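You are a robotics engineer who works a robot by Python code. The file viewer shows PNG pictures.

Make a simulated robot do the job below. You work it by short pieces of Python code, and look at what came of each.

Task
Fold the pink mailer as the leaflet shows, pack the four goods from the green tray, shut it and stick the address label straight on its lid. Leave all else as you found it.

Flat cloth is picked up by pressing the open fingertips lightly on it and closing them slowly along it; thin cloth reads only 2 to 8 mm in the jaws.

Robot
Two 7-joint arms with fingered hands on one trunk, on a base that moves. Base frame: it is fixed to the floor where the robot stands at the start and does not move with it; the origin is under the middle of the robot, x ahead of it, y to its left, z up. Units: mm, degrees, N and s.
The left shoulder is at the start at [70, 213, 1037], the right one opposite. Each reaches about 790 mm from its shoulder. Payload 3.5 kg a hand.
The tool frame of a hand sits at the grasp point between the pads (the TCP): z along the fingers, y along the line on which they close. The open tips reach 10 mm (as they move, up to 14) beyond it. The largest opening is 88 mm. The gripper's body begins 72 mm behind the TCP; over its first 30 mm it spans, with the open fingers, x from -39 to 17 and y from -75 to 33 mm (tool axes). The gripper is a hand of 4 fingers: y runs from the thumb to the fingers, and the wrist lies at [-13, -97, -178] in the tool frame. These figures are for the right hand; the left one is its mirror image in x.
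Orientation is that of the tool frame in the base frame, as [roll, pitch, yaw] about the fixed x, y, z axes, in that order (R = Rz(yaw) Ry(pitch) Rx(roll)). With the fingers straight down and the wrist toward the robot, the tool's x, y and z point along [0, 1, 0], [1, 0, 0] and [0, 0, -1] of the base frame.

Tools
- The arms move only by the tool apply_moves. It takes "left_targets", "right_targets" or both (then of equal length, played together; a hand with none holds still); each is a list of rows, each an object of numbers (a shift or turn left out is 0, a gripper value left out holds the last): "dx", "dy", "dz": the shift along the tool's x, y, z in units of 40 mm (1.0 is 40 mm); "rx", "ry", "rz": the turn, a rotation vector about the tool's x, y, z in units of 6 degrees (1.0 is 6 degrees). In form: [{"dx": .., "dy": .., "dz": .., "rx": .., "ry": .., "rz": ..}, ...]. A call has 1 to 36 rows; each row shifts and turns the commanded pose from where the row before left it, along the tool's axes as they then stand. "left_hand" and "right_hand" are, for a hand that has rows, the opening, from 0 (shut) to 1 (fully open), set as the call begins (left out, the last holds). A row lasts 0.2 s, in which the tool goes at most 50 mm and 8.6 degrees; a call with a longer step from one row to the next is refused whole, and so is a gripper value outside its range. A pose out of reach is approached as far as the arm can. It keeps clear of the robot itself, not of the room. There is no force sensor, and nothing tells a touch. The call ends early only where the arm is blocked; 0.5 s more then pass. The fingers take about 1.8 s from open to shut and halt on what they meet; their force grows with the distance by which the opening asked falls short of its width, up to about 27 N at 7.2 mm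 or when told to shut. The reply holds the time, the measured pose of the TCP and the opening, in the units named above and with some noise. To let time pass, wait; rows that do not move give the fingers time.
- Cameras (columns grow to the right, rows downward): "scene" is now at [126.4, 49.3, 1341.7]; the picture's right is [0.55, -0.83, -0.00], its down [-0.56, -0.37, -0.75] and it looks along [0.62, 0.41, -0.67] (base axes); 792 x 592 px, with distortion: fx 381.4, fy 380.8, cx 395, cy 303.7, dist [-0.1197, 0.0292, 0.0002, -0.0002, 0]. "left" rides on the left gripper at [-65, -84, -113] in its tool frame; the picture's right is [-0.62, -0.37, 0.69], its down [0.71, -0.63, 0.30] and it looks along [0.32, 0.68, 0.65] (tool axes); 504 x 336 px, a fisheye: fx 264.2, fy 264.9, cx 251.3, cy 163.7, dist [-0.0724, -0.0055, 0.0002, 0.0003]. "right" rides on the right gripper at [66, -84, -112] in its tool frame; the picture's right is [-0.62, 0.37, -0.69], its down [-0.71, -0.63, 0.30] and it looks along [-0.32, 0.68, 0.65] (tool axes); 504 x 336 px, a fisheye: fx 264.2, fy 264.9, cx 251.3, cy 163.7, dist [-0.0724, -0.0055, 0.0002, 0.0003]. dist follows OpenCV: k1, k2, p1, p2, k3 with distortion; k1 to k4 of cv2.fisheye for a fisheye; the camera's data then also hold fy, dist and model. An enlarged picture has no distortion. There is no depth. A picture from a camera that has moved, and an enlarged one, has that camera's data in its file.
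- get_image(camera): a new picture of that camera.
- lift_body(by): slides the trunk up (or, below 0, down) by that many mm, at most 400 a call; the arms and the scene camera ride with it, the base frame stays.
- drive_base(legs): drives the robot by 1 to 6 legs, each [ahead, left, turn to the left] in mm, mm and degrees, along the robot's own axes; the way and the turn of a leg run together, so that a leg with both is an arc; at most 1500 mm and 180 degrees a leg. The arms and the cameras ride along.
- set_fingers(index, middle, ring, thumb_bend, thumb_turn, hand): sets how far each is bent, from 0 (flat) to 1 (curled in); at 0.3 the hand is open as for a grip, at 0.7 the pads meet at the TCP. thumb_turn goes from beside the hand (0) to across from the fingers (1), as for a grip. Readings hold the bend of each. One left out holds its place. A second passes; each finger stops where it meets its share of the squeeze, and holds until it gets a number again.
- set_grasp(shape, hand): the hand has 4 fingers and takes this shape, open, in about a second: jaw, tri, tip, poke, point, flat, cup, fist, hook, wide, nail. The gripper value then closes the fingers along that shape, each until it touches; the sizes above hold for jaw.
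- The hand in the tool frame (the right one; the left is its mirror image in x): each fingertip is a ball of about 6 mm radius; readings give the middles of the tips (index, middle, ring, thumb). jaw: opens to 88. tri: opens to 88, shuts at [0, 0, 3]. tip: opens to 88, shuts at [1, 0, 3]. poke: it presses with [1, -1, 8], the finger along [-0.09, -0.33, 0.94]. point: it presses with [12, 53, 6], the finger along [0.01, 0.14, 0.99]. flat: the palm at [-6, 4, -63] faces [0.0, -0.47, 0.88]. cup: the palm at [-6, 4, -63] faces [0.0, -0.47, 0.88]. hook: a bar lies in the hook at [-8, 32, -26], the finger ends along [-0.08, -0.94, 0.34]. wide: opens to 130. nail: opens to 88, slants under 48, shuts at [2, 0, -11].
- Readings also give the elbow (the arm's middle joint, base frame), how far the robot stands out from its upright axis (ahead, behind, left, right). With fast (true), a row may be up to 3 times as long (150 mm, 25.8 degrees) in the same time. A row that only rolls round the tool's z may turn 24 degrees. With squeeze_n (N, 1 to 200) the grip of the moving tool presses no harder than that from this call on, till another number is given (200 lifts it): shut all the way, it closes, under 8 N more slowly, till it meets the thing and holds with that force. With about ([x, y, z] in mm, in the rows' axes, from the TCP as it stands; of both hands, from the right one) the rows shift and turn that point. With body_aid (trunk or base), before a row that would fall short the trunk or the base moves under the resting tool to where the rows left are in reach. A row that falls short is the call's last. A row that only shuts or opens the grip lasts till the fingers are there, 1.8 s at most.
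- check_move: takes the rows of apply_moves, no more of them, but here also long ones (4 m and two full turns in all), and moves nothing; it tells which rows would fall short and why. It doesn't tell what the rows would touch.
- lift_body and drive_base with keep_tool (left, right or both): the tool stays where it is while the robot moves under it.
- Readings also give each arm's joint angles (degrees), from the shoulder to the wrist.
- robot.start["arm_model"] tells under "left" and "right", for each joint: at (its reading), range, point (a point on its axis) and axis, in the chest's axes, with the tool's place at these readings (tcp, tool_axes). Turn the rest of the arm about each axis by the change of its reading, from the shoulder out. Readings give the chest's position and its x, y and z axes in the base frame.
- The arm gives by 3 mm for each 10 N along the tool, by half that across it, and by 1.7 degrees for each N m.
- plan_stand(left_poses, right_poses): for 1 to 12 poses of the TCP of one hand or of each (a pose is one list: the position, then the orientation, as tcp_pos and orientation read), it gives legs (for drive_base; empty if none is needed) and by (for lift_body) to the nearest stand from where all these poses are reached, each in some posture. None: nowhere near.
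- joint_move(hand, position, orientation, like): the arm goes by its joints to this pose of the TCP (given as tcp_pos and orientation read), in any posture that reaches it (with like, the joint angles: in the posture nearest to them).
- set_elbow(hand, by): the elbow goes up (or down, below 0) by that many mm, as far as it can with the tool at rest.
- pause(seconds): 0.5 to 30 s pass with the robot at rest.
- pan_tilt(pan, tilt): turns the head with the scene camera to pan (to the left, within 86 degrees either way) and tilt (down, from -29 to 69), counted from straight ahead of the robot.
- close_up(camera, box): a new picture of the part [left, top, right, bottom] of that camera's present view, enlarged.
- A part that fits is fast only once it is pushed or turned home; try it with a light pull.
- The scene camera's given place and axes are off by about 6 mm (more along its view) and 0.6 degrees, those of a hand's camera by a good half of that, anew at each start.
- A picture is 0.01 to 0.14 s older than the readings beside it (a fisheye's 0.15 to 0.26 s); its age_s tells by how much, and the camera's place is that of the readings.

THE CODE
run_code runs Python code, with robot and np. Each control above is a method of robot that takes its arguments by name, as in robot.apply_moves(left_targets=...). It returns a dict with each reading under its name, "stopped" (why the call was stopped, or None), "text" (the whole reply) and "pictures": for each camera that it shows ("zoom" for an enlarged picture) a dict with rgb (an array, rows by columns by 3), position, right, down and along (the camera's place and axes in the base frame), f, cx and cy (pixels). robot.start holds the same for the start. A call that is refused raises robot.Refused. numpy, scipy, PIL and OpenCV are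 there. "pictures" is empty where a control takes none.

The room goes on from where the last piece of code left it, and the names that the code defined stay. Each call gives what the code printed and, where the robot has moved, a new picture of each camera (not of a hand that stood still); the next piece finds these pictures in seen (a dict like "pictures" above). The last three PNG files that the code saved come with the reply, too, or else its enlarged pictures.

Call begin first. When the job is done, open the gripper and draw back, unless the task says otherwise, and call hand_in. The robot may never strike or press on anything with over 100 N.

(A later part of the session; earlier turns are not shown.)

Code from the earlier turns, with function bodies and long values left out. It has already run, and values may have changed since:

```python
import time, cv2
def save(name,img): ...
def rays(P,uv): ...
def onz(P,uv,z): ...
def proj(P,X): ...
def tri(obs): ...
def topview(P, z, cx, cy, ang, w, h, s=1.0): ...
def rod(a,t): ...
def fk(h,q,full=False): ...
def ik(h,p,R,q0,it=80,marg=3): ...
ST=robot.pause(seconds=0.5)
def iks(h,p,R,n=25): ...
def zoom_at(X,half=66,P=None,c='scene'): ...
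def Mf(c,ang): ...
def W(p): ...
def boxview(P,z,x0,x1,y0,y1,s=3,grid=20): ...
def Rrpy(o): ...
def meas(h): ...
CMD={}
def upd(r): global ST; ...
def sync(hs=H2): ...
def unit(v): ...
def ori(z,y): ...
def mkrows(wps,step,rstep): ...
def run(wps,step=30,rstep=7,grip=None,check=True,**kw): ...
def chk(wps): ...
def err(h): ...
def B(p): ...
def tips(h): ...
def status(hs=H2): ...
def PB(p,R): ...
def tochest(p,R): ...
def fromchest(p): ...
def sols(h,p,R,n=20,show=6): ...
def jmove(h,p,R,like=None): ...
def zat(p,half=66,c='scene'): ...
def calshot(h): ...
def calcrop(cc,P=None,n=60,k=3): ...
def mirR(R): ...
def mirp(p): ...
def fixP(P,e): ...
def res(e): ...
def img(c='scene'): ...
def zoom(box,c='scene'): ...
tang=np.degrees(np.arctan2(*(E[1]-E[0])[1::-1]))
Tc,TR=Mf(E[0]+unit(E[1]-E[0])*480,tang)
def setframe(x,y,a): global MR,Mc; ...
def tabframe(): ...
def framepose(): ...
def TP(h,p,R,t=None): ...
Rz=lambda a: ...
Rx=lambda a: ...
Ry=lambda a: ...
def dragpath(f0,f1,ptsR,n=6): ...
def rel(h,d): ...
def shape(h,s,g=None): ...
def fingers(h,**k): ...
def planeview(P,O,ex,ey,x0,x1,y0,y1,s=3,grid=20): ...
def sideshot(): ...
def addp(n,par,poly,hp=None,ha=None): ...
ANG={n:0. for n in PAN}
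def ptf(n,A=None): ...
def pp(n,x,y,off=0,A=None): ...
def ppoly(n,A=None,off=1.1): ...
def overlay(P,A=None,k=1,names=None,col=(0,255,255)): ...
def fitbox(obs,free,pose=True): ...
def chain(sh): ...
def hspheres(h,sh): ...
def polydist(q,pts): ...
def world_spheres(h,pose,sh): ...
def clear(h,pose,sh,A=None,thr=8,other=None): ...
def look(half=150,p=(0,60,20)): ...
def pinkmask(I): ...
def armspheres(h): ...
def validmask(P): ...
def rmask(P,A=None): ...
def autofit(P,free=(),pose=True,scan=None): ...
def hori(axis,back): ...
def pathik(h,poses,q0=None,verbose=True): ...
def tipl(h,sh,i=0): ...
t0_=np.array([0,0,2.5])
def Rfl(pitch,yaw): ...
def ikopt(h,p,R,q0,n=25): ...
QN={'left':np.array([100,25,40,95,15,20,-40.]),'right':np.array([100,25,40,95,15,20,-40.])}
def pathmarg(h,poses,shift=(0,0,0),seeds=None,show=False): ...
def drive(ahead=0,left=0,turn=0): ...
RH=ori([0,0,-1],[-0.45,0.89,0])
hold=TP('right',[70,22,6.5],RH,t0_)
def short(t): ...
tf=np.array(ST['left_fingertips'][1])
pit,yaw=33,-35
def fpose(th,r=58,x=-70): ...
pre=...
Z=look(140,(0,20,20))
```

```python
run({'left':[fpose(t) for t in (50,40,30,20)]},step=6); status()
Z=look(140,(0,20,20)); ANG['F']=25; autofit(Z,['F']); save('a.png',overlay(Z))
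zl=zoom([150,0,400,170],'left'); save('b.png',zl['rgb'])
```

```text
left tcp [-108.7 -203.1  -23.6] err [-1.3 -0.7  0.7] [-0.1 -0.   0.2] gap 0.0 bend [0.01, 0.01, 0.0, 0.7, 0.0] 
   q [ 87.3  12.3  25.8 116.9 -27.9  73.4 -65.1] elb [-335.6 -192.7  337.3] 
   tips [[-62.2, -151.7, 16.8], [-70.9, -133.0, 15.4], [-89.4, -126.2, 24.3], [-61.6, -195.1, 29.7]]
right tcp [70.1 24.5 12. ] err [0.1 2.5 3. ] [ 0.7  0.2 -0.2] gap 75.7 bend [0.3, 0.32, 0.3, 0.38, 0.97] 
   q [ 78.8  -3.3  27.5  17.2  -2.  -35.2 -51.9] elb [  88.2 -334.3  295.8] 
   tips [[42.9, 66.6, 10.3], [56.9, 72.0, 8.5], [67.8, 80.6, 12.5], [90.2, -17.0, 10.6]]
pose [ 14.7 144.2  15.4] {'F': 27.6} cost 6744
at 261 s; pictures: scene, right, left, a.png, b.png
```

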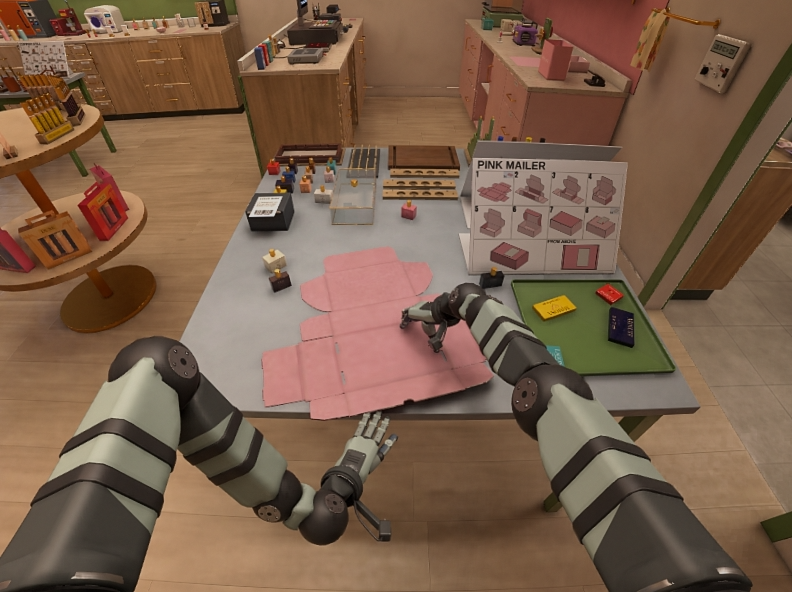

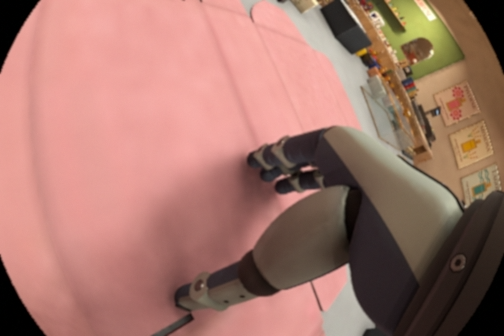

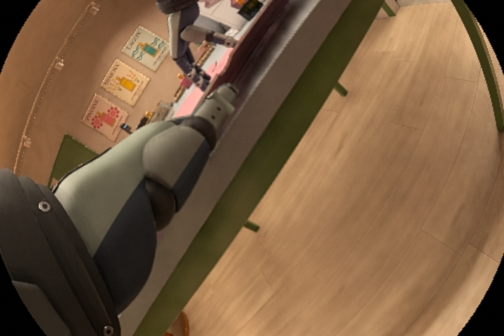

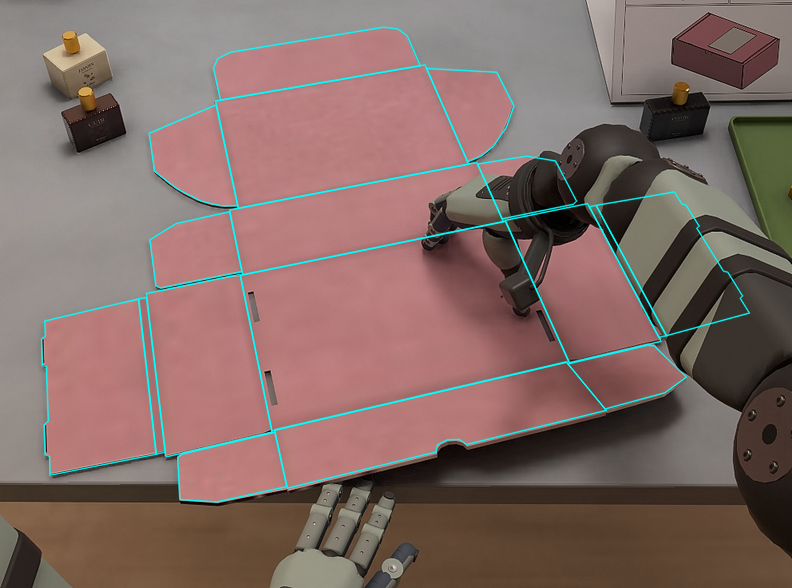

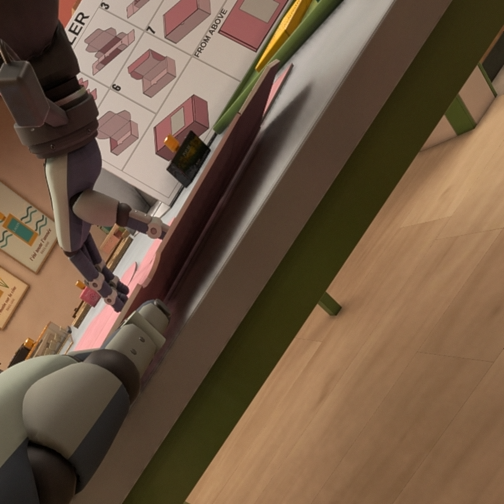

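```python
run({'right':[rel('right',[0,0,25])]}); run({'right':[CMD['right']]},grip={'right':0.95}); run({'right':[CMD['right']]},grip={'right':1})
RH=ori([0,0,-1],[-1,0.12,0])
hold=TP('right',[-5,-8,5],RH,t0_)
for th in (30,60,90,120,130): print(th,clear('left',fpose(th),'flat',{'F':th},other=('right',hold,'open')),clear('right',hold,'open',{'F':th},thr=10))
print(short(chk({'right':[TP('right',[-5,-8,35],RH,t0_),hold]})))
run({'right':[TP('right',[-5,-8,35],RH,t0_),TP('right',[-5,-8,14],RH,t0_)]}); run({'right':[hold]},step=4); status(['right'])
run({'left':[fpose(t) for t in range(30,61,10)]},step=6); status()
Z=look(140,(0,20,20)); ANG['F']=62; autofit(Z,['F']); save('a.png',overlay(Z))
```

```text
30 {'F': ('ringtip', -6.5), 'EFL': ('ring2', 7.1)} {'base': ('midtip', -3.8), 'table': ('midtip', -1.5)}
60 {'F': ('ringtip', -6.3)} {'base': ('midtip', -3.8), 'table': ('midtip', -1.5)}
90 {'F': ('ringtip', -5.9)} {'base': ('midtip', -3.8), 'table': ('midtip', -1.5)}
120 {'F': ('ringtip', -2.0)} {'base': ('midtip', -3.8), 'table': ('midtip', -1.5)}
130 {'F': ('ringtip', -0.5)} {'base': ('midtip', -3.8), 'F': ('th1', 1.9), 'table': ('midtip', -1.5)}
right hand would fall short: row 1, 2 (row 1: the arm is stretched; short by 58.0 mm and 39.0 degrees; no clear posture reaches the last pose from here; it does with the base 100.0 mm ahead and 0.0 to the left; with body_aid the robot looks for a place from wh
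right tcp [48.1  9.1 29.6] err [53.1 17.1 22.1] [  0.1   0.5 -37.3] gap 81.4 bend [0.31, 0.3, 0.3, 0.36, 0.97] 
   q [ 78.3  -4.6  35.3  12.6   0.8 -48.1 -70.2] elb [  96.1 -333.6  295.4] 
   tips [[9.3, 40.0, 26.0], [18.9, 50.6, 27.3], [28.3, 61.0, 30.0], [84.0, -26.0, 27.2]]
left tcp [-109.7 -182.8   13.6] err [-0.9 -0.  -1.1] [-0.1 -0.2  0.2] gap 0.0 bend [0.01, 0.0, 0.01, 0.7, 0.0] 
   q [ 93.4  27.8  39.6 121.9  -0.5  61.3 -58.1] elb [-399.4 -213.8  369.6] 
   tips [[-60.6, -129.2, 50.8], [-71.4, -111.1, 47.8], [-91.8, -106.5, 52.3], [-60.7, -171.8, 64.6]]
right tcp [47.7  9.4 29.8] err [52.7 17.4 22.3] [  0.    0.5 -37.2] gap 81.4 bend [0.31, 0.3, 0.3, 0.36, 0.97] 
   q [ 78.   -4.9  35.   11.4   0.5 -48.9 -69.9] elb [  93.9 -332.6  291. ] 
   tips [[8.9, 40.2, 26.2], [18.5, 50.9, 27.5], [27.9, 61.3, 30.2], [83.7, -25.6, 27.4]]
pose [ -8.  176.2  10.3] {'F': 38.0} cost 13525
at 277 s; pictures: scene, right, left, a.png
```

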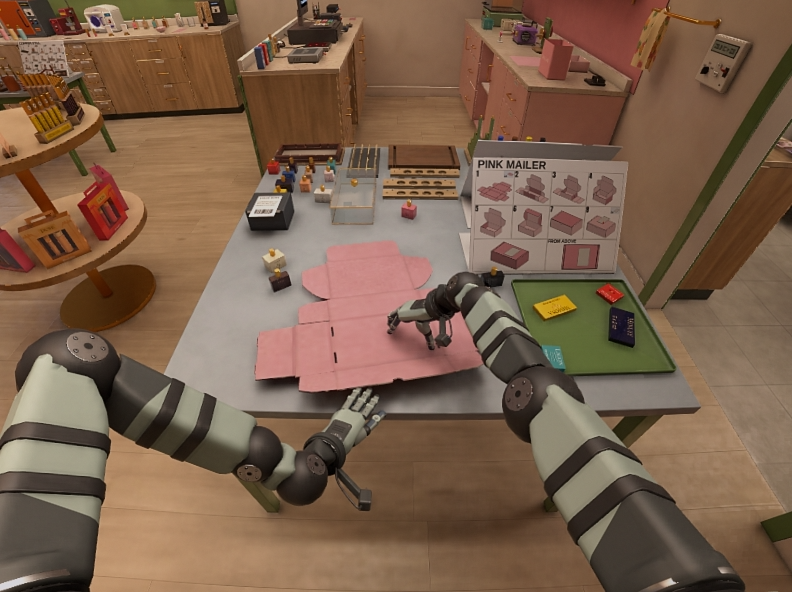

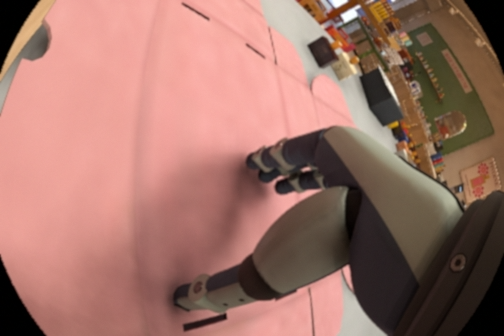

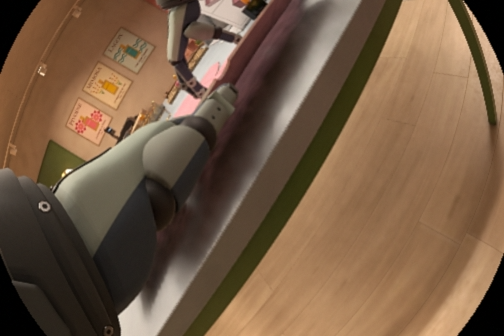

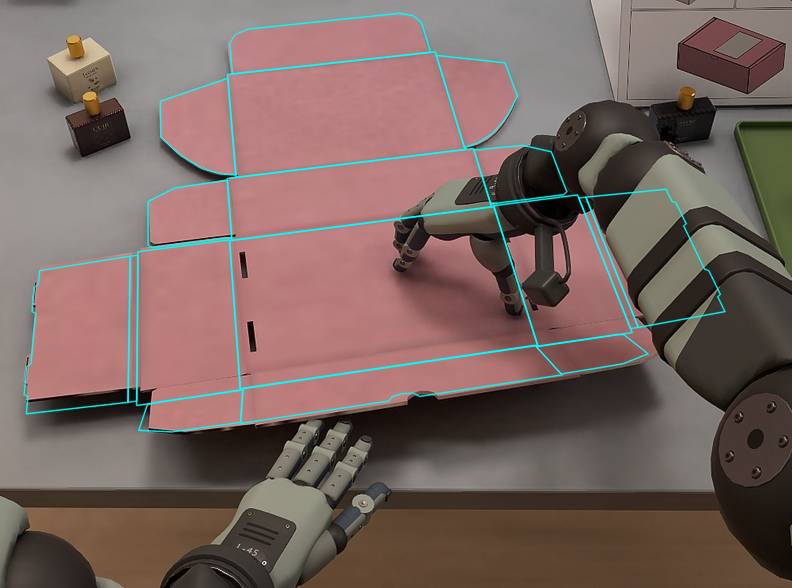

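```python
def run(wps,step=30,rstep=7,grip=None,check=True,tol=12,**kw):
    rows,poses=mkrows(wps,step,rstep); hs=list(wps); n=len(rows[hs[0]])
    if check:
        rr,_=mkrows(wps,1000,90)
        if len(rr[hs[0]])<=36:
            t=robot.check_move(**{h+'_targets':rr[h] for h in hs})['text']
            if 'fall short' in t: raise RuntimeError('precheck: '+short(t))
    for a in range(0,n,36):
        args={h+'_targets':rows[h][a:a+36] for h in hs}
        if grip and a==0:
            for h,g in grip.items(): args[h+'_hand']=float(g)
        r=upd(robot.apply_moves(**args,**kw))
        if r['stopped']:
            sync(hs); raise RuntimeError('stopped: '+str(r['stopped']))
        for h in hs: CMD[h]=poses[h][min(a+35,n-1)]
        for h in hs:
            e=err(h)
            if np.linalg.norm(e[0])>tol or np.linalg.norm(e[1])>4:
                print(r['text'][:400]); sync([h]); raise RuntimeError('off target %s %s %s'%(h,e[0],e[1]))
    return r
sync(['right'])
setframe(14.7,144.2,15.4)
run({'right':[rel('right',[20,-30,70])]})
run({'left':[fpose(t) for t in (50,40,30,20)]},step=6)
run({'left':[rel('left',[-15,-35,0])]},step=10)
setframe(10,155,12); ANG['F']=25
Z=look(140,(0,20,20)); autofit(Z,['F']); save('a.png',overlay(Z)); status()
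```

```text
pose [ -3.5 178.5  11. ] {'F': 24.2} cost 5719
left tcp [ -94.6 -282.8  -24.3] err [-2.4  0.6  0. ] [-0.   0.1  0.3] gap 0.0 bend [0.01, 0.0, 0.0, 0.7, 0.0] 
   q [ 89.8  -8.3  -1.1 120.4 -64.8  79.2 -70.2] elb [-204.4 -286.   351.9] 
   tips [[-51.1, -228.4, 15.9], [-63.2, -210.5, 15.4], [-83.1, -206.6, 20.0], [-48.1, -271.1, 28.9]]
right tcp [ 81.2 -55.6  98.8] err [ 0.6 -3.2 -1. ] [-0.  -0.4  0. ] gap 81.4 bend [0.31, 0.3, 0.3, 0.36, 0.97] 
   q [104.5   5.7  20.8  55.6 -13.7 -31.7 -55.6] elb [ 194.9 -363.6  426.6] 
   tips [[40.1, -27.9, 95.0], [48.8, -16.5, 96.3], [57.3, -5.4, 99.0], [119.7, -87.7, 96.6]]
at 286 s; pictures: scene, right, left, a.png
```

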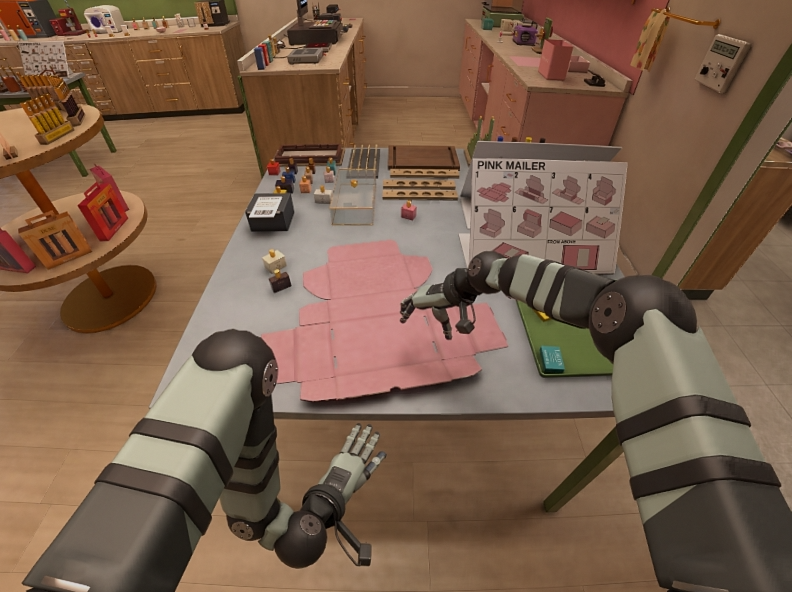

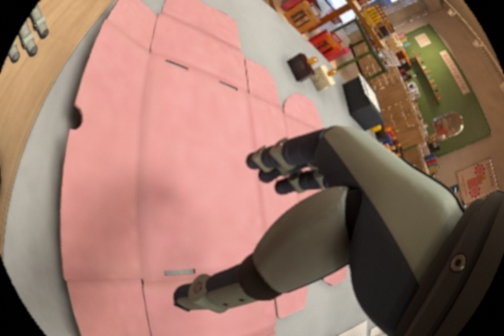

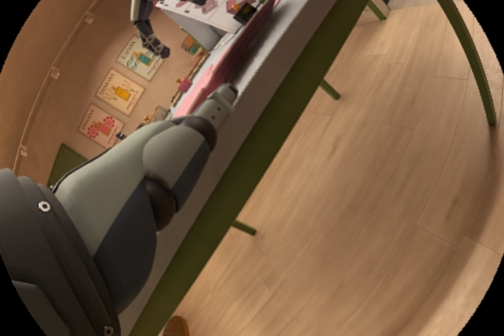

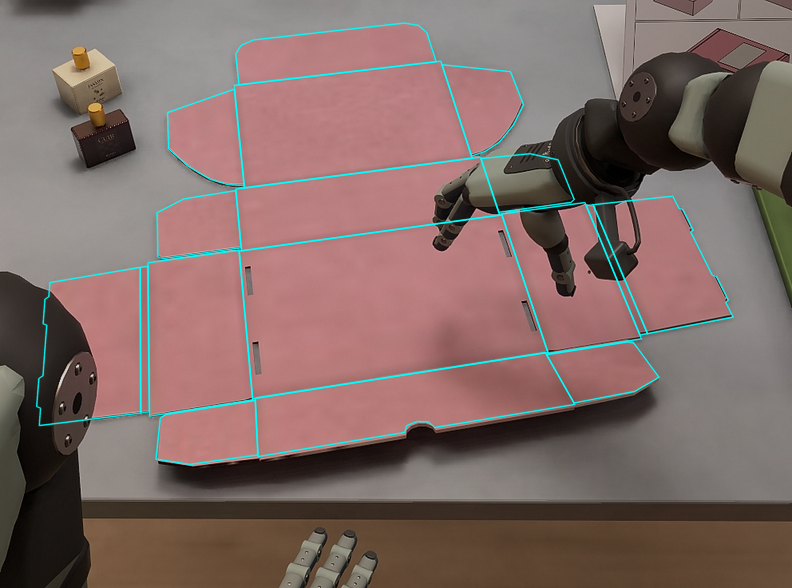

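```python
BOX=framepose(); tabframe()
RN=ori([0,0,-1],[-0.5,0.87,0])
def goik(h,p,R):
    try: run({h:[PB(p,R)]})
    except RuntimeError as e:
        print(e); q,e_,m=ikopt(h,*tochest(*PB(p,R)),QN[h]); print(q,e_,m); jmove(h,p,R,q)
run({'left':[TP('left',[-90,-10,70],Rz(15)@Rfl(50,-50),tf)]})
run({'left':[PB([-220,0,150],mirR(RN))]}); run({'right':[PB([260,0,150],RN)]})
shape('left','jaw',1); status()
upd(robot.pan_tilt(pan=0,tilt=69))
P=img(); print(B(P['position']))
```

```text
left tcp [-221.    -1.5  150.4] err [-1.  -1.5  0.4] [ 0.1 -0.  -0.2] gap 87.4 bend [0.31, 0.3, 0.3, 0.3, 0.97] 
   q [139.4  12.7 -14.8 113.4 -27.6   1.8 -44.1] elb [-262.8 -231.5  577.8] 
   tips [[-192.4, 37.9, 147.5], [-203.5, 46.4, 146.4], [-215.3, 54.0, 150.8], [-246.6, -45.8, 148.8]]
right tcp [259.9  -0.7 150.8] err [-0.1 -0.7  0.8] [ 0.  -0.1  0.1] gap 81.4 bend [0.31, 0.3, 0.3, 0.36, 0.97] 
   q [141.9  28.8   0.8 115.1  -5.8   0.8 -51.7] elb [ 379.5 -249.6  565.8] 
   tips [[231.1, 39.6, 146.8], [243.2, 47.1, 148.1], [255.1, 54.6, 150.8], [284.8, -44.3, 148.8]]
[  23.9 -387.6  652.7]
at 300 s; pictures: scene, right, left
```

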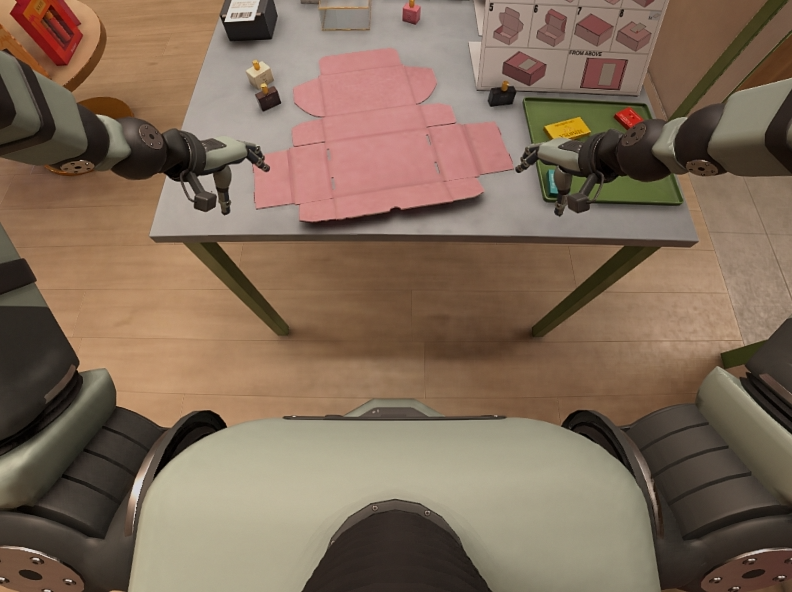

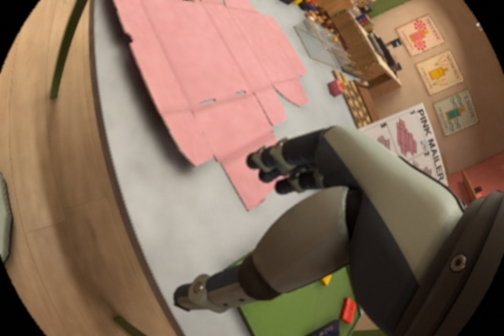

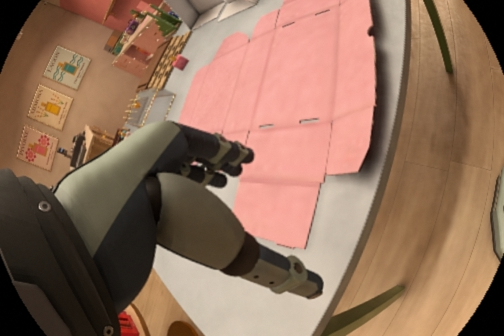

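```python
upd(robot.pan_tilt(pan=0,tilt=55))
setframe(*BOX)
def marg_at(h,poses,stand,seeds=None,show=False):
    "stand=(x,y,z,heading) of the chest in the table frame"
    global ST
    keep=ST; C=TR@Rz(90+stand[3]); ST=dict(ST); ST['chest position']=Tc+TR@np.array(stand[:3],float); ST['chest axes']=C.T
    try: r=pathmarg(h,poses,seeds=seeds,show=show)
    finally: ST=keep
    return round(min(r[0]))
tfl=tipl('left','flat',1)
def kpose(th,mode,pit=15,r=62,x=-92):
    A={'K':th}; p=pp('K',x,76.5+r,-7.1,A)
    ax=np.array([np.cos(np.radians(pit)),0,-np.sin(np.radians(pit))])
    if mode=='up': R=hori(Rz(-10*th/90)@ax,Rx(th)@[0,0,-1])
    elif mode=='down': R=hori(Rz(-25*th/90)@ax,[0,0,1])
    return TP('left',p,R,tfl)
hold=TP('right',[-45,-20,5],ori([0,0,-1],[-0.3,0.95,0]),t0_)
t0=time.time()
for stand in [(0,-270,380,11),(0,-270,280,11),(-80,-270,300,0),(80,-270,300,11),(80,-250,300,25)]:
    print(stand,[marg_at('left',[kpose(t,m,pit) for t in (10,45,90,115)],stand) for m,pit in (('up',15),('up',30),('down',15),('down',30))],marg_at('right',[hold],stand))
print(time.time()-t0)
```

```text
(0, -270, 380, 11) [41, 47, -38, -11] 28
(0, -270, 280, 11) [56, 51, -7, 26] 18
(-80, -270, 300, 0) [47, 39, 33, 46] 20
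(80, -270, 300, 11) [44, 55, -25, -2] 24
(80, -250, 300, 25) [20, 33, -48, -27] 17
9.417883157730103
at 303 s; pictures: scene
```

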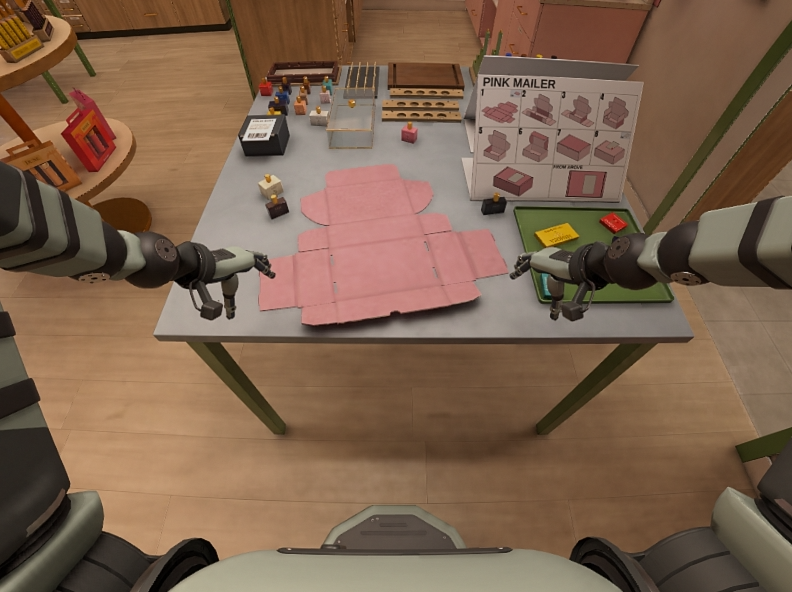

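```python
run({'left':[rel('left',[0,-30,30])],'right':[rel('right',[0,-30,30])]})
drive(205,10,0); drive(0,0,7); upd(robot.lift_body(by=-20)); upd(robot.pan_tilt(pan=0,tilt=60)); upd(robot.pause(seconds=0.5)); sync()
setframe(*BOX)
Z=look(190,(0,40,20)); autofit(Z,['F']); save('a.png',overlay(Z)); status()
```

```text
robot in table frame [  14.5 -295.4  379.2] -0.17713285363863918
robot in table frame [  13.8 -296.6  379.4] 6.822867146361361
pose [ -3.5 180.   11.1] {'F': 23.5} cost 8792
left tcp [-276.6   15.1  162.2] err [0. 0. 0.] [0. 0. 0.] gap 87.4 bend [0.31, 0.3, 0.3, 0.3, 0.97] 
   q [147.8  11.5 -16.8 121.7 -27.4   1.3 -45. ] elb [-337.4 -210.7  591.1] 
   tips [[-244.9, 52.1, 159.3], [-255.3, 61.4, 158.2], [-266.4, 70.0, 162.6], [-304.7, -26.4, 161.2]]
right tcp [203.2 -22.7 162.3] err [0. 0. 0.] [0. 0. 0.] gap 81.4 bend [0.31, 0.3, 0.3, 0.36, 0.97] 
   q [151.8  29.7  -3.2 122.7  -4.6  -0.3 -52.2] elb [ 301.4 -285.   570.9] 
   tips [[177.7, 19.7, 158.3], [190.3, 26.3, 159.6], [202.8, 32.8, 162.3], [224.7, -68.1, 160.3]]
at 317 s; pictures: scene, right, left, a.png
```

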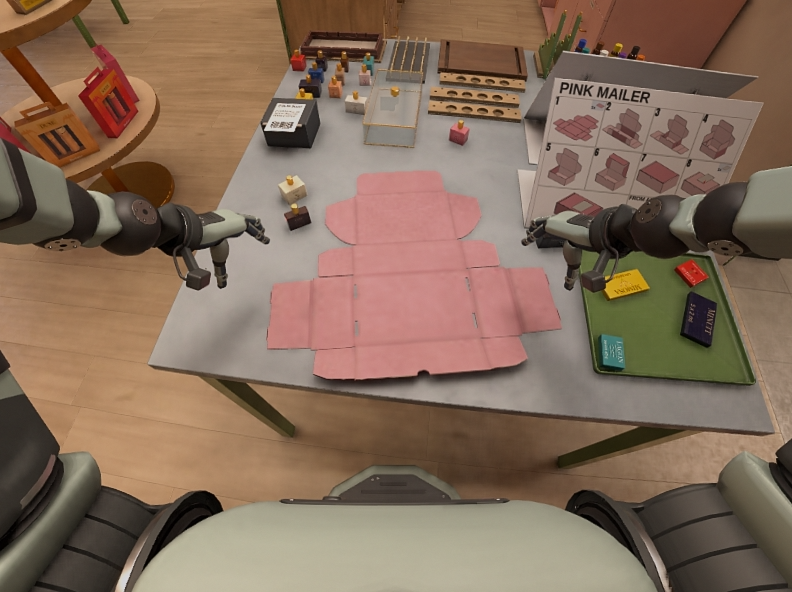

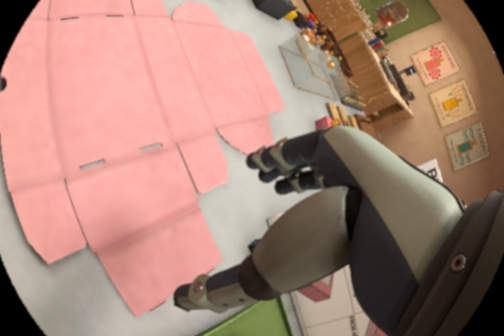

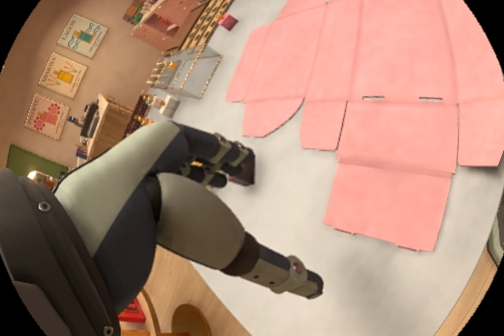

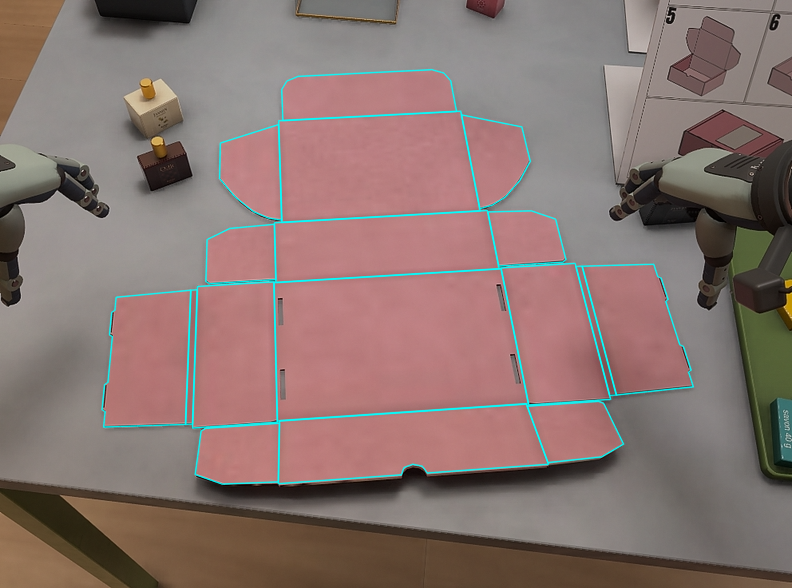

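```python
RS=ori([0,0,-1],[-1,0.05,0])
ps=[TP('right',[20,-134,90],RS,t0_),TP('right',[20,-134,42],RS,t0_),TP('right',[20,-134,20],RS,t0_)]
print(short(chk({'right':ps})),np.round(pathmarg('right',ps)[0]))
run({'right':ps[:2]}); run({'right':ps[2:]},step=4); status(['right'])
Z=look(190,(0,40,20)); save('a.png',overlay(Z))
save('b.png',img('left')['rgb'])
```

```text
every row is in reach [16. 20. 23.]
right tcp [  19.6 -134.4   22.6] err [-0.4 -0.4  0.1] [-0.  -0.1  0.2] gap 82.4 bend [0.3, 0.3, 0.3, 0.36, 0.97] 
   q [118.1  13.6  13.1 122.4 -18.7  -0.8 -97.2] elb [ 227.4 -156.8  472.5] 
   tips [[-30.2, -136.6, 20.1], [-29.7, -122.5, 19.8], [-29.5, -108.5, 22.5], [69.8, -136.9, 20.7]]
at 326 s; pictures: scene, right, a.png, b.png
```

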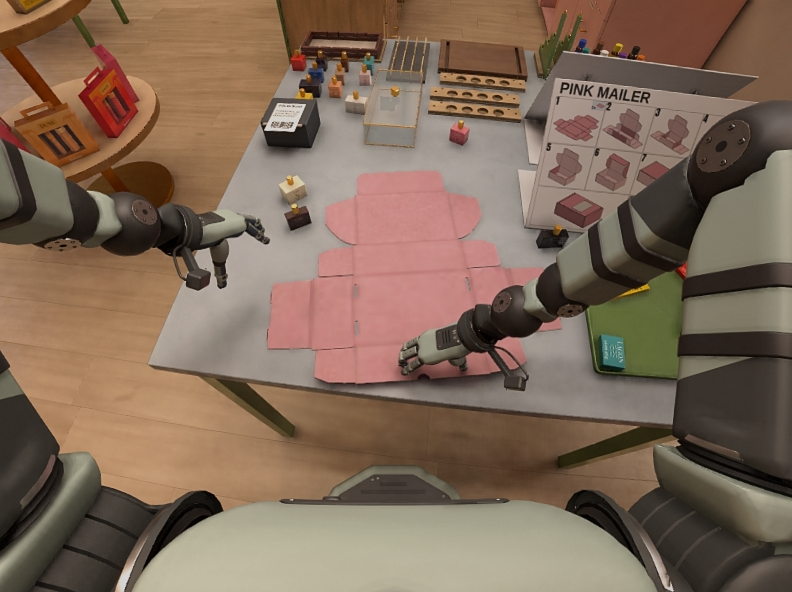

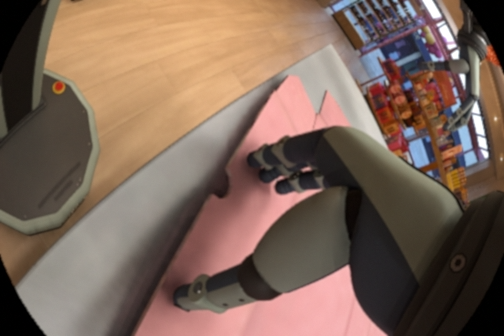

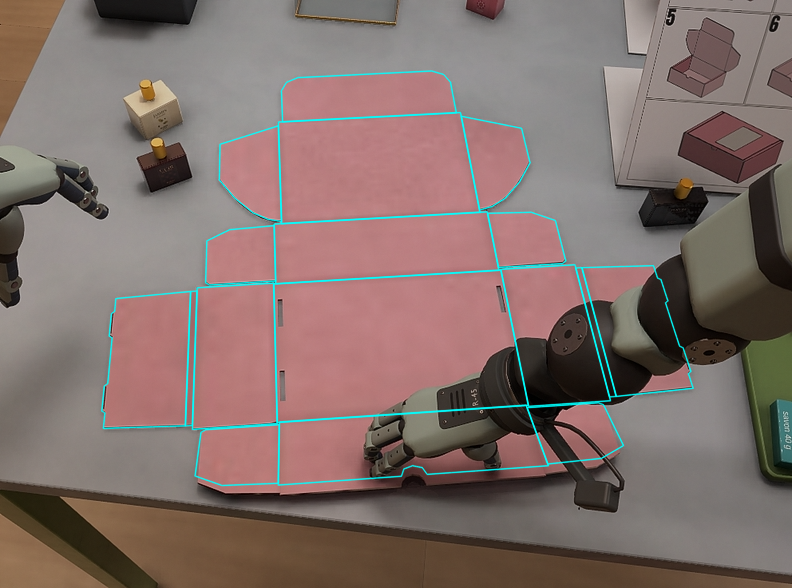

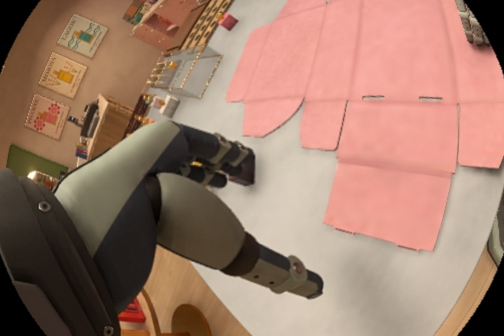

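```python
autofit(Z,['F'],pose=False)
run({'right':[TP('right',[20,-134,60],RS,t0_)]},step=6); run({'right':[TP('right',[170,-80,130],RN,t0_)]})
Z=look(190,(0,40,20)); autofit(Z,['F']); save('a.png',overlay(Z))
```

```text
pose [ -3.5 180.   11.1] {'F': 13.8} cost 10655
pose [ -2.8 181.   11.3] {'F': 16.8} cost 10216
at 335 s; pictures: scene, right, a.png
```

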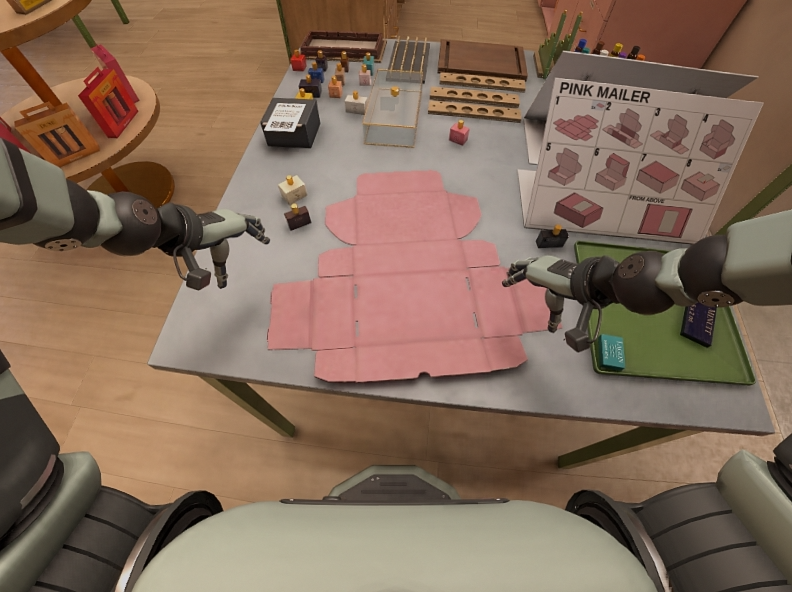

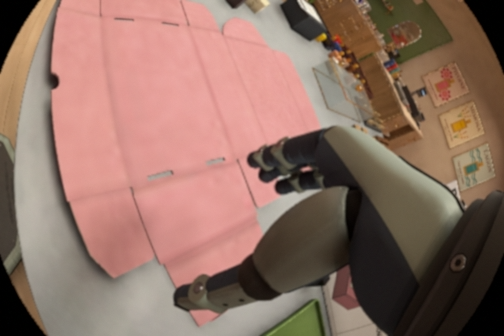

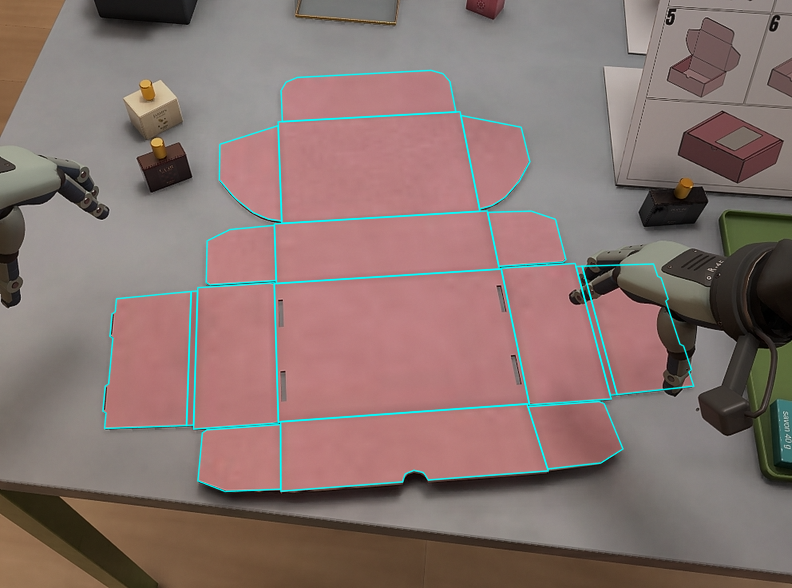

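```python
def frontpath(pit,yaw,x,up=False,ths=(30,50,70,90,110)):
    mk=lambda th: Rz(yaw)@Rx(-(pit+max(th-17,0)*0.15))@hori([0,1,0],[0,0,-1 if up else 1])
    ps=[TP('left',[x-20,-175,70],Rz(yaw)@Rx(-pit-15)@hori([0,1,0],[0,0,-1 if up else 1]),tf),TP('left',[x-20,-172,9],mk(0),tf),TP('left',[x,-140,9],mk(0),tf)]
    return ps+[TP('left',pp('F',x,-76.5-60,-7.1,{'F':th}),mk(th),tf) for th in ths]
for up,pit in ((False,25),(False,40),(True,10),(True,25)):
    for yaw in (-45,-65):
        for x in (-40,20):
            ps=frontpath(pit,yaw,x,up); print(up,pit,yaw,x,np.round(pathmarg('left',ps)[0]),short(chk({'left':ps}))[:90])
```

```text
False 25 -45 -40 [-52.] left hand would fall short: row 1, 2, 3, 4, 5 (row 1: joint 4 at its end (1 is at the shou
False 25 -45 20 [-25.] left hand would fall short: row 1, 2, 3, 4, 5, 6 (row 1: joint 4 at its end (1 is at the s
False 25 -65 -40 [-29.] left hand would fall short: row 1, 2 (row 1: joint 4 at its end (1 is at the shoulder); sh
False 25 -65 20 [-18.] left hand would fall short: row 1 (row 1: joint 4 at its end (1 is at the shoulder); short
False 40 -45 -40 [-63.] left hand would fall short: row 1, 2, 3, 4, 5, 6, 7, 8 (row 1: joint 4 at its end (1 is at
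False 40 -45 20 [-28.] left hand would fall short: row 1, 2, 3, 4, 5, 6, 7, 8 (row 1: joint 4 at its end (1 is at
False 40 -65 -40 [-43.] left hand would fall short: row 1, 2 (row 1: joint 4 at its end (1 is at the shoulder); sh
False 40 -65 20 [-23.] left hand would fall short: row 1, 2 (row 1: joint 4 at its end (1 is at the shoulder); sh
True 10 -45 -40 [-54.] left hand would fall short: row 2, 3 (row 2: joint 4 at its end (1 is at the shoulder); sh
True 10 -45 20 [-27.] left hand would fall short: row 2, 3 (row 2: joint 4 at its end (1 is at the shoulder); sh
True 10 -65 -40 [-40.] left hand would fall short: row 2, 3 (row 2: joint 4 at its end (1 is at the shoulder); sh
True 10 -65 20 [-26.] left hand would fall short: row 2 (row 2: joint 4 at its end (1 is at the shoulder); short
True 25 -45 -40 [-64.] left hand would fall short: row 2, 3, 4, 5, 6, 7, 8, 9 (row 2: joint 4 at its end (1 is at
True 25 -45 20 [-21.] left hand would fall short: row 2, 3, 4, 5, 6 (row 2: joint 4 at its end (1 is at the shou
True 25 -65 -40 [-48.] left hand would fall short: row 2, 3 (row 2: joint 4 at its end (1 is at the shoulder); sh
True 25 -65 20 [-21.] left hand would fall short: row 2, 3 (row 2: joint 4 at its end (1 is at the shoulder); sh
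at 358 s; pictures: scene
```

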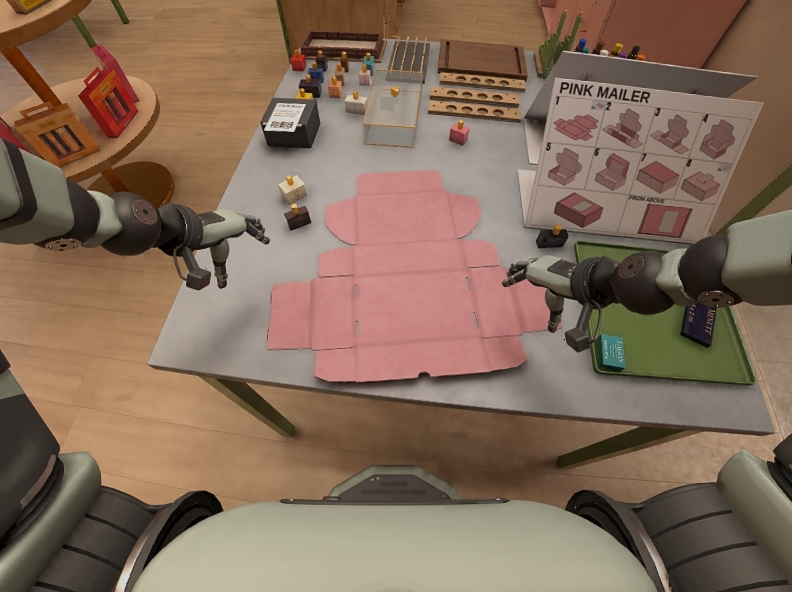

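```python
hold=[TP('right',[10,-5,40],RS,t0_),TP('right',[10,-5,5],RS,t0_)]
for stand in [(0,-380,410,7),(-60,-400,410,7),(0,-420,380,7),(-60,-440,380,0),(-100,-400,400,-5)]:
    print(stand,marg_at('right',hold,stand),[marg_at('left',frontpath(pit,yaw,x,up,(60,110)),stand,[QN['left'],QN['left']*[1,1,1,1,1,1,-3]]) for up,pit,yaw,x in ((False,25,-65,20),(False,25,-45,20),(False,35,-45,0),(True,10,-60,20))])
```

```text
(0, -380, 410, 7) 38 [19, 12, 7, 16]
(-60, -400, 410, 7) 41 [27, 8, 7, 25]
(0, -420, 380, 7) 32 [21, 13, 14, 19]
(-60, -440, 380, 0) -6 [24, 5, 13, 22]
(-100, -400, 400, -5) -3 [21, -2, 7, 20]
at 358 s; pictures: none, as the robot has not moved
```

```python
def stand(x,y,z=None,head=None):
    c_=TR.T@(np.array(ST['chest position'])-Tc); h0=ST['robot x, y, heading'][2]-tang-90
    if z is not None and z>c_[2]+5: upd(robot.lift_body(by=float(min(z-c_[2],ST['trunk travel left (down, up)'][1]-1))))
    d=Rz(-h0)@np.array([x-c_[0],y-c_[1],0]); legs=[]
    if np.linalg.norm(d)>5: legs.append([float(d[1]),float(-d[0]),0.])
    if head is not None and abs(head-h0)>1: legs.append([0.,0.,float(head-h0)])
    if legs: upd(robot.drive_base(legs=legs))
    if z is not None and z<c_[2]-5: upd(robot.lift_body(by=float(z-c_[2])))
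    upd(robot.pause(seconds=1.0)); sync()
    print('stand',TR.T@(np.array(ST['chest position'])-Tc),round(ST['robot x, y, heading'][2]-tang-90,1))
stand(-45,-395,410); upd(robot.pan_tilt(pan=0,tilt=55))
Z=look(160,(0,40,20)); autofit(Z,['F'])
shape('left','flat'); upd(robot.pause(seconds=1)); tr=np.array(ST['left_fingertips'][2]); print(tr)
def Rfr(th): return Rfl(22+max(th-17,0)*0.15,-60)
def fpose(th,r=60,x=10): return TP('left',pp('F',x,-76.5-r,-7.1,{'F':th}),Rfr(th),tr)
pre=[TP('left',[-10,-170,70],Rfl(35,-65),tr),TP('left',[-10,-168,11],Rfr(0),tr),TP('left',[10,-140,10],Rfr(0),tr)]
hold=[TP('right',[20,-3,60],RS,t0_),TP('right',[20,-3,14],RS,t0_),TP('right',[20,-3,5],RS,t0_)]
for p in pre: print(clear('left',p,'flat'))
for th in (25,45,70,90,110,125): print(th,clear('left',fpose(th),'flat',{'F':th},other=('right',hold[-1],'open')),clear('right',hold[-1],'open',{'F':th},thr=10))
print(short(chk({'left':pre+[fpose(t) for t in (30,60,90,120)]}))); print(short(chk({'right':hold})))
```

```text
stand [ -43.9 -392.7  408.1] 6.7
pose [ -3.  180.5  11.3] {'F': 16.8} cost 10576
[ 28.3  81.9 -19.2]
{}
{'table': ('ringtip', 5.7)}
{'F': ('ring2', 0.4), 'table': ('idxtip', 0.6)}
25 {'F': ('ring2', -1.5)} {'base': ('midtip', -3.8), 'table': ('midtip', -1.5)}
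45 {'F': ('ringtip', 0.4)} {'base': ('midtip', -3.8), 'table': ('midtip', -1.5)}
70 {'F': ('ringtip', 0.9)} {'base': ('midtip', -3.8), 'table': ('midtip', -1.5)}
90 {'F': ('ringtip', 1.2)} {'base': ('midtip', -3.8), 'table': ('midtip', -1.5)}
110 {'F': ('ringtip', 1.4)} {'base': ('midtip', -3.8), 'table': ('midtip', -1.5)}
125 {'F': ('ringtip', 1.4)} {'base': ('midtip', -3.8), 'table': ('midtip', -1.5)}
every row is in reach
every row is in reach
at 370 s; pictures: scene, right, left, 359_zoom.png
```

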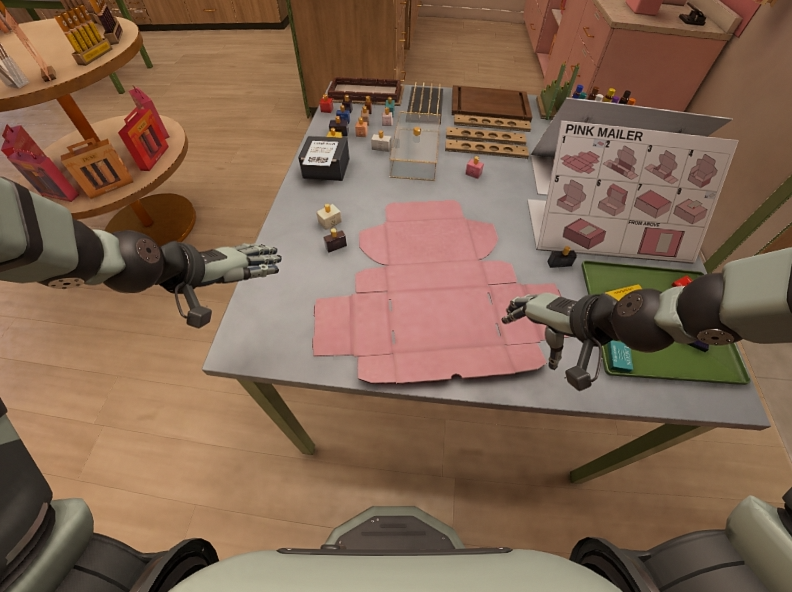

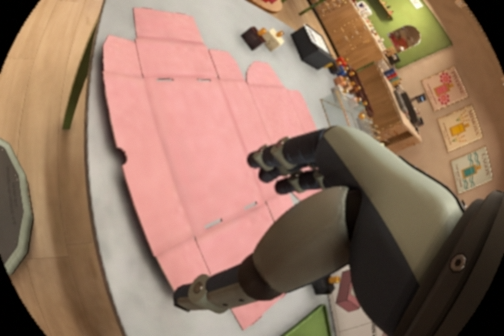

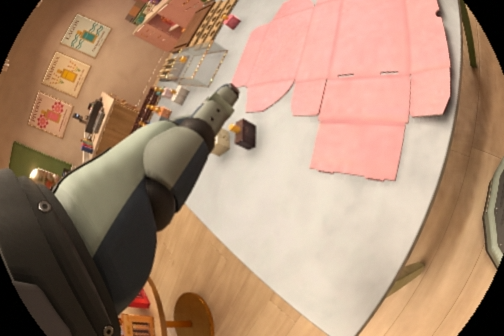

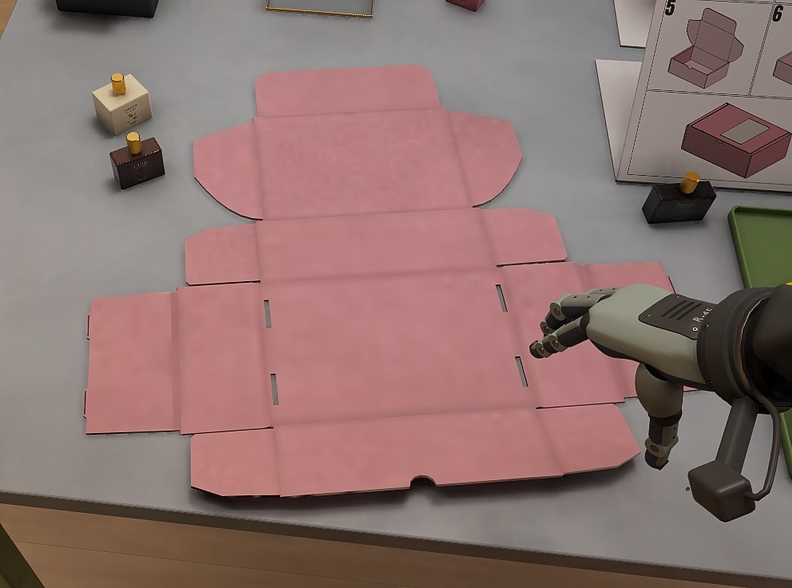

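```python
def fpose(th,r=60,x=-22): return TP('left',pp('F',x,-76.5-r,-7.1,{'F':th}),Rfr(th),tr)
pre=[TP('left',[-35,-170,70],Rfl(35,-65),tr),TP('left',[-35,-168,12],Rfr(0),tr),TP('left',[-22,-140,11],Rfr(0),tr)]
hold=[TP('right',[0,-3,60],RS,t0_),TP('right',[0,-3,14],RS,t0_),TP('right',[0,-3,5],RS,t0_)]
print(short(chk({'left':pre+[fpose(t) for t in (30,60,90,120)]})))
run({'right':hold[:2]}); run({'right':hold[2:]},step=4)
run({'left':pre[:2]}); run({'left':pre[2:]},step=6); status()
run({'left':[fpose(t) for t in (25,35,45,55)]},step=5); status()
Z=look(130,(0,0,20)); ANG['F']=55; autofit(Z,['F']); save('a.png',overlay(Z))
```

```text
every row is in reach
left tcp [ -58.6 -190.5  -46.1] err [1.5 4.1 1.5] [ 0.2 -0.3  0.1] gap 0.1 bend [0.01, 0.0, 0.0, 0.32, 0.0] 
   q [  69.4    2.    14.9   91.6  -64.8   37.6 -102.1] elb [-341.9 -206.2  273.9] 
   tips [[-3.0, -170.2, 8.8], [-4.4, -148.7, 13.9], [-20.0, -137.2, 13.4], [-24.0, -209.5, 11.6]]
right tcp [ 0.6 -2.1 11. ] err [0.6 0.9 3.5] [0.2 0.7 0.3] gap 82.0 bend [0.3, 0.3, 0.3, 0.36, 0.97] 
   q [ 88.7  10.6  18.   49.8 -26.9 -43.8 -83.8] elb [ 133.3 -217.4  375.4] 
   tips [[-49.3, -4.4, 9.2], [-49.0, 9.2, 7.5], [-48.6, 23.7, 11.7], [50.7, -4.6, 8.4]]
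left tcp [ -65.5 -171.6   -6.2] err [-0.6  2.6 -0.1] [ 0.2  0.5 -0.3] gap 0.1 bend [0.02, 0.0, 0.01, 0.32, 0.0] 
   q [ 83.6   2.5  16.7 103.3 -52.1  40.2 -92.9] elb [-339.5 -180.7  350.3] 
   tips [[-5.4, -147.2, 42.0], [-5.4, -127.3, 46.1], [-22.3, -116.1, 44.8], [-25.4, -188.1, 48.7]]
right tcp [-1.1 -1.6 13.4] err [-1.1  1.4  5.9] [ 0.5  1.2 -0.1] gap 82.0 bend [0.3, 0.3, 0.3, 0.36, 0.97] 
   q [ 88.9  10.8  18.2  49.8 -27.1 -43.6 -83.7] elb [ 135.6 -217.   377. ] 
   tips [[-51.0, -3.6, 12.0], [-49.9, 11.3, 12.2], [-50.1, 24.5, 14.6], [50.5, -4.0, 11.8]]
pose [ -3.3 184.   11.8] {'F': 53.9} cost 7146
at 387 s; pictures: scene, right, left, a.png
```

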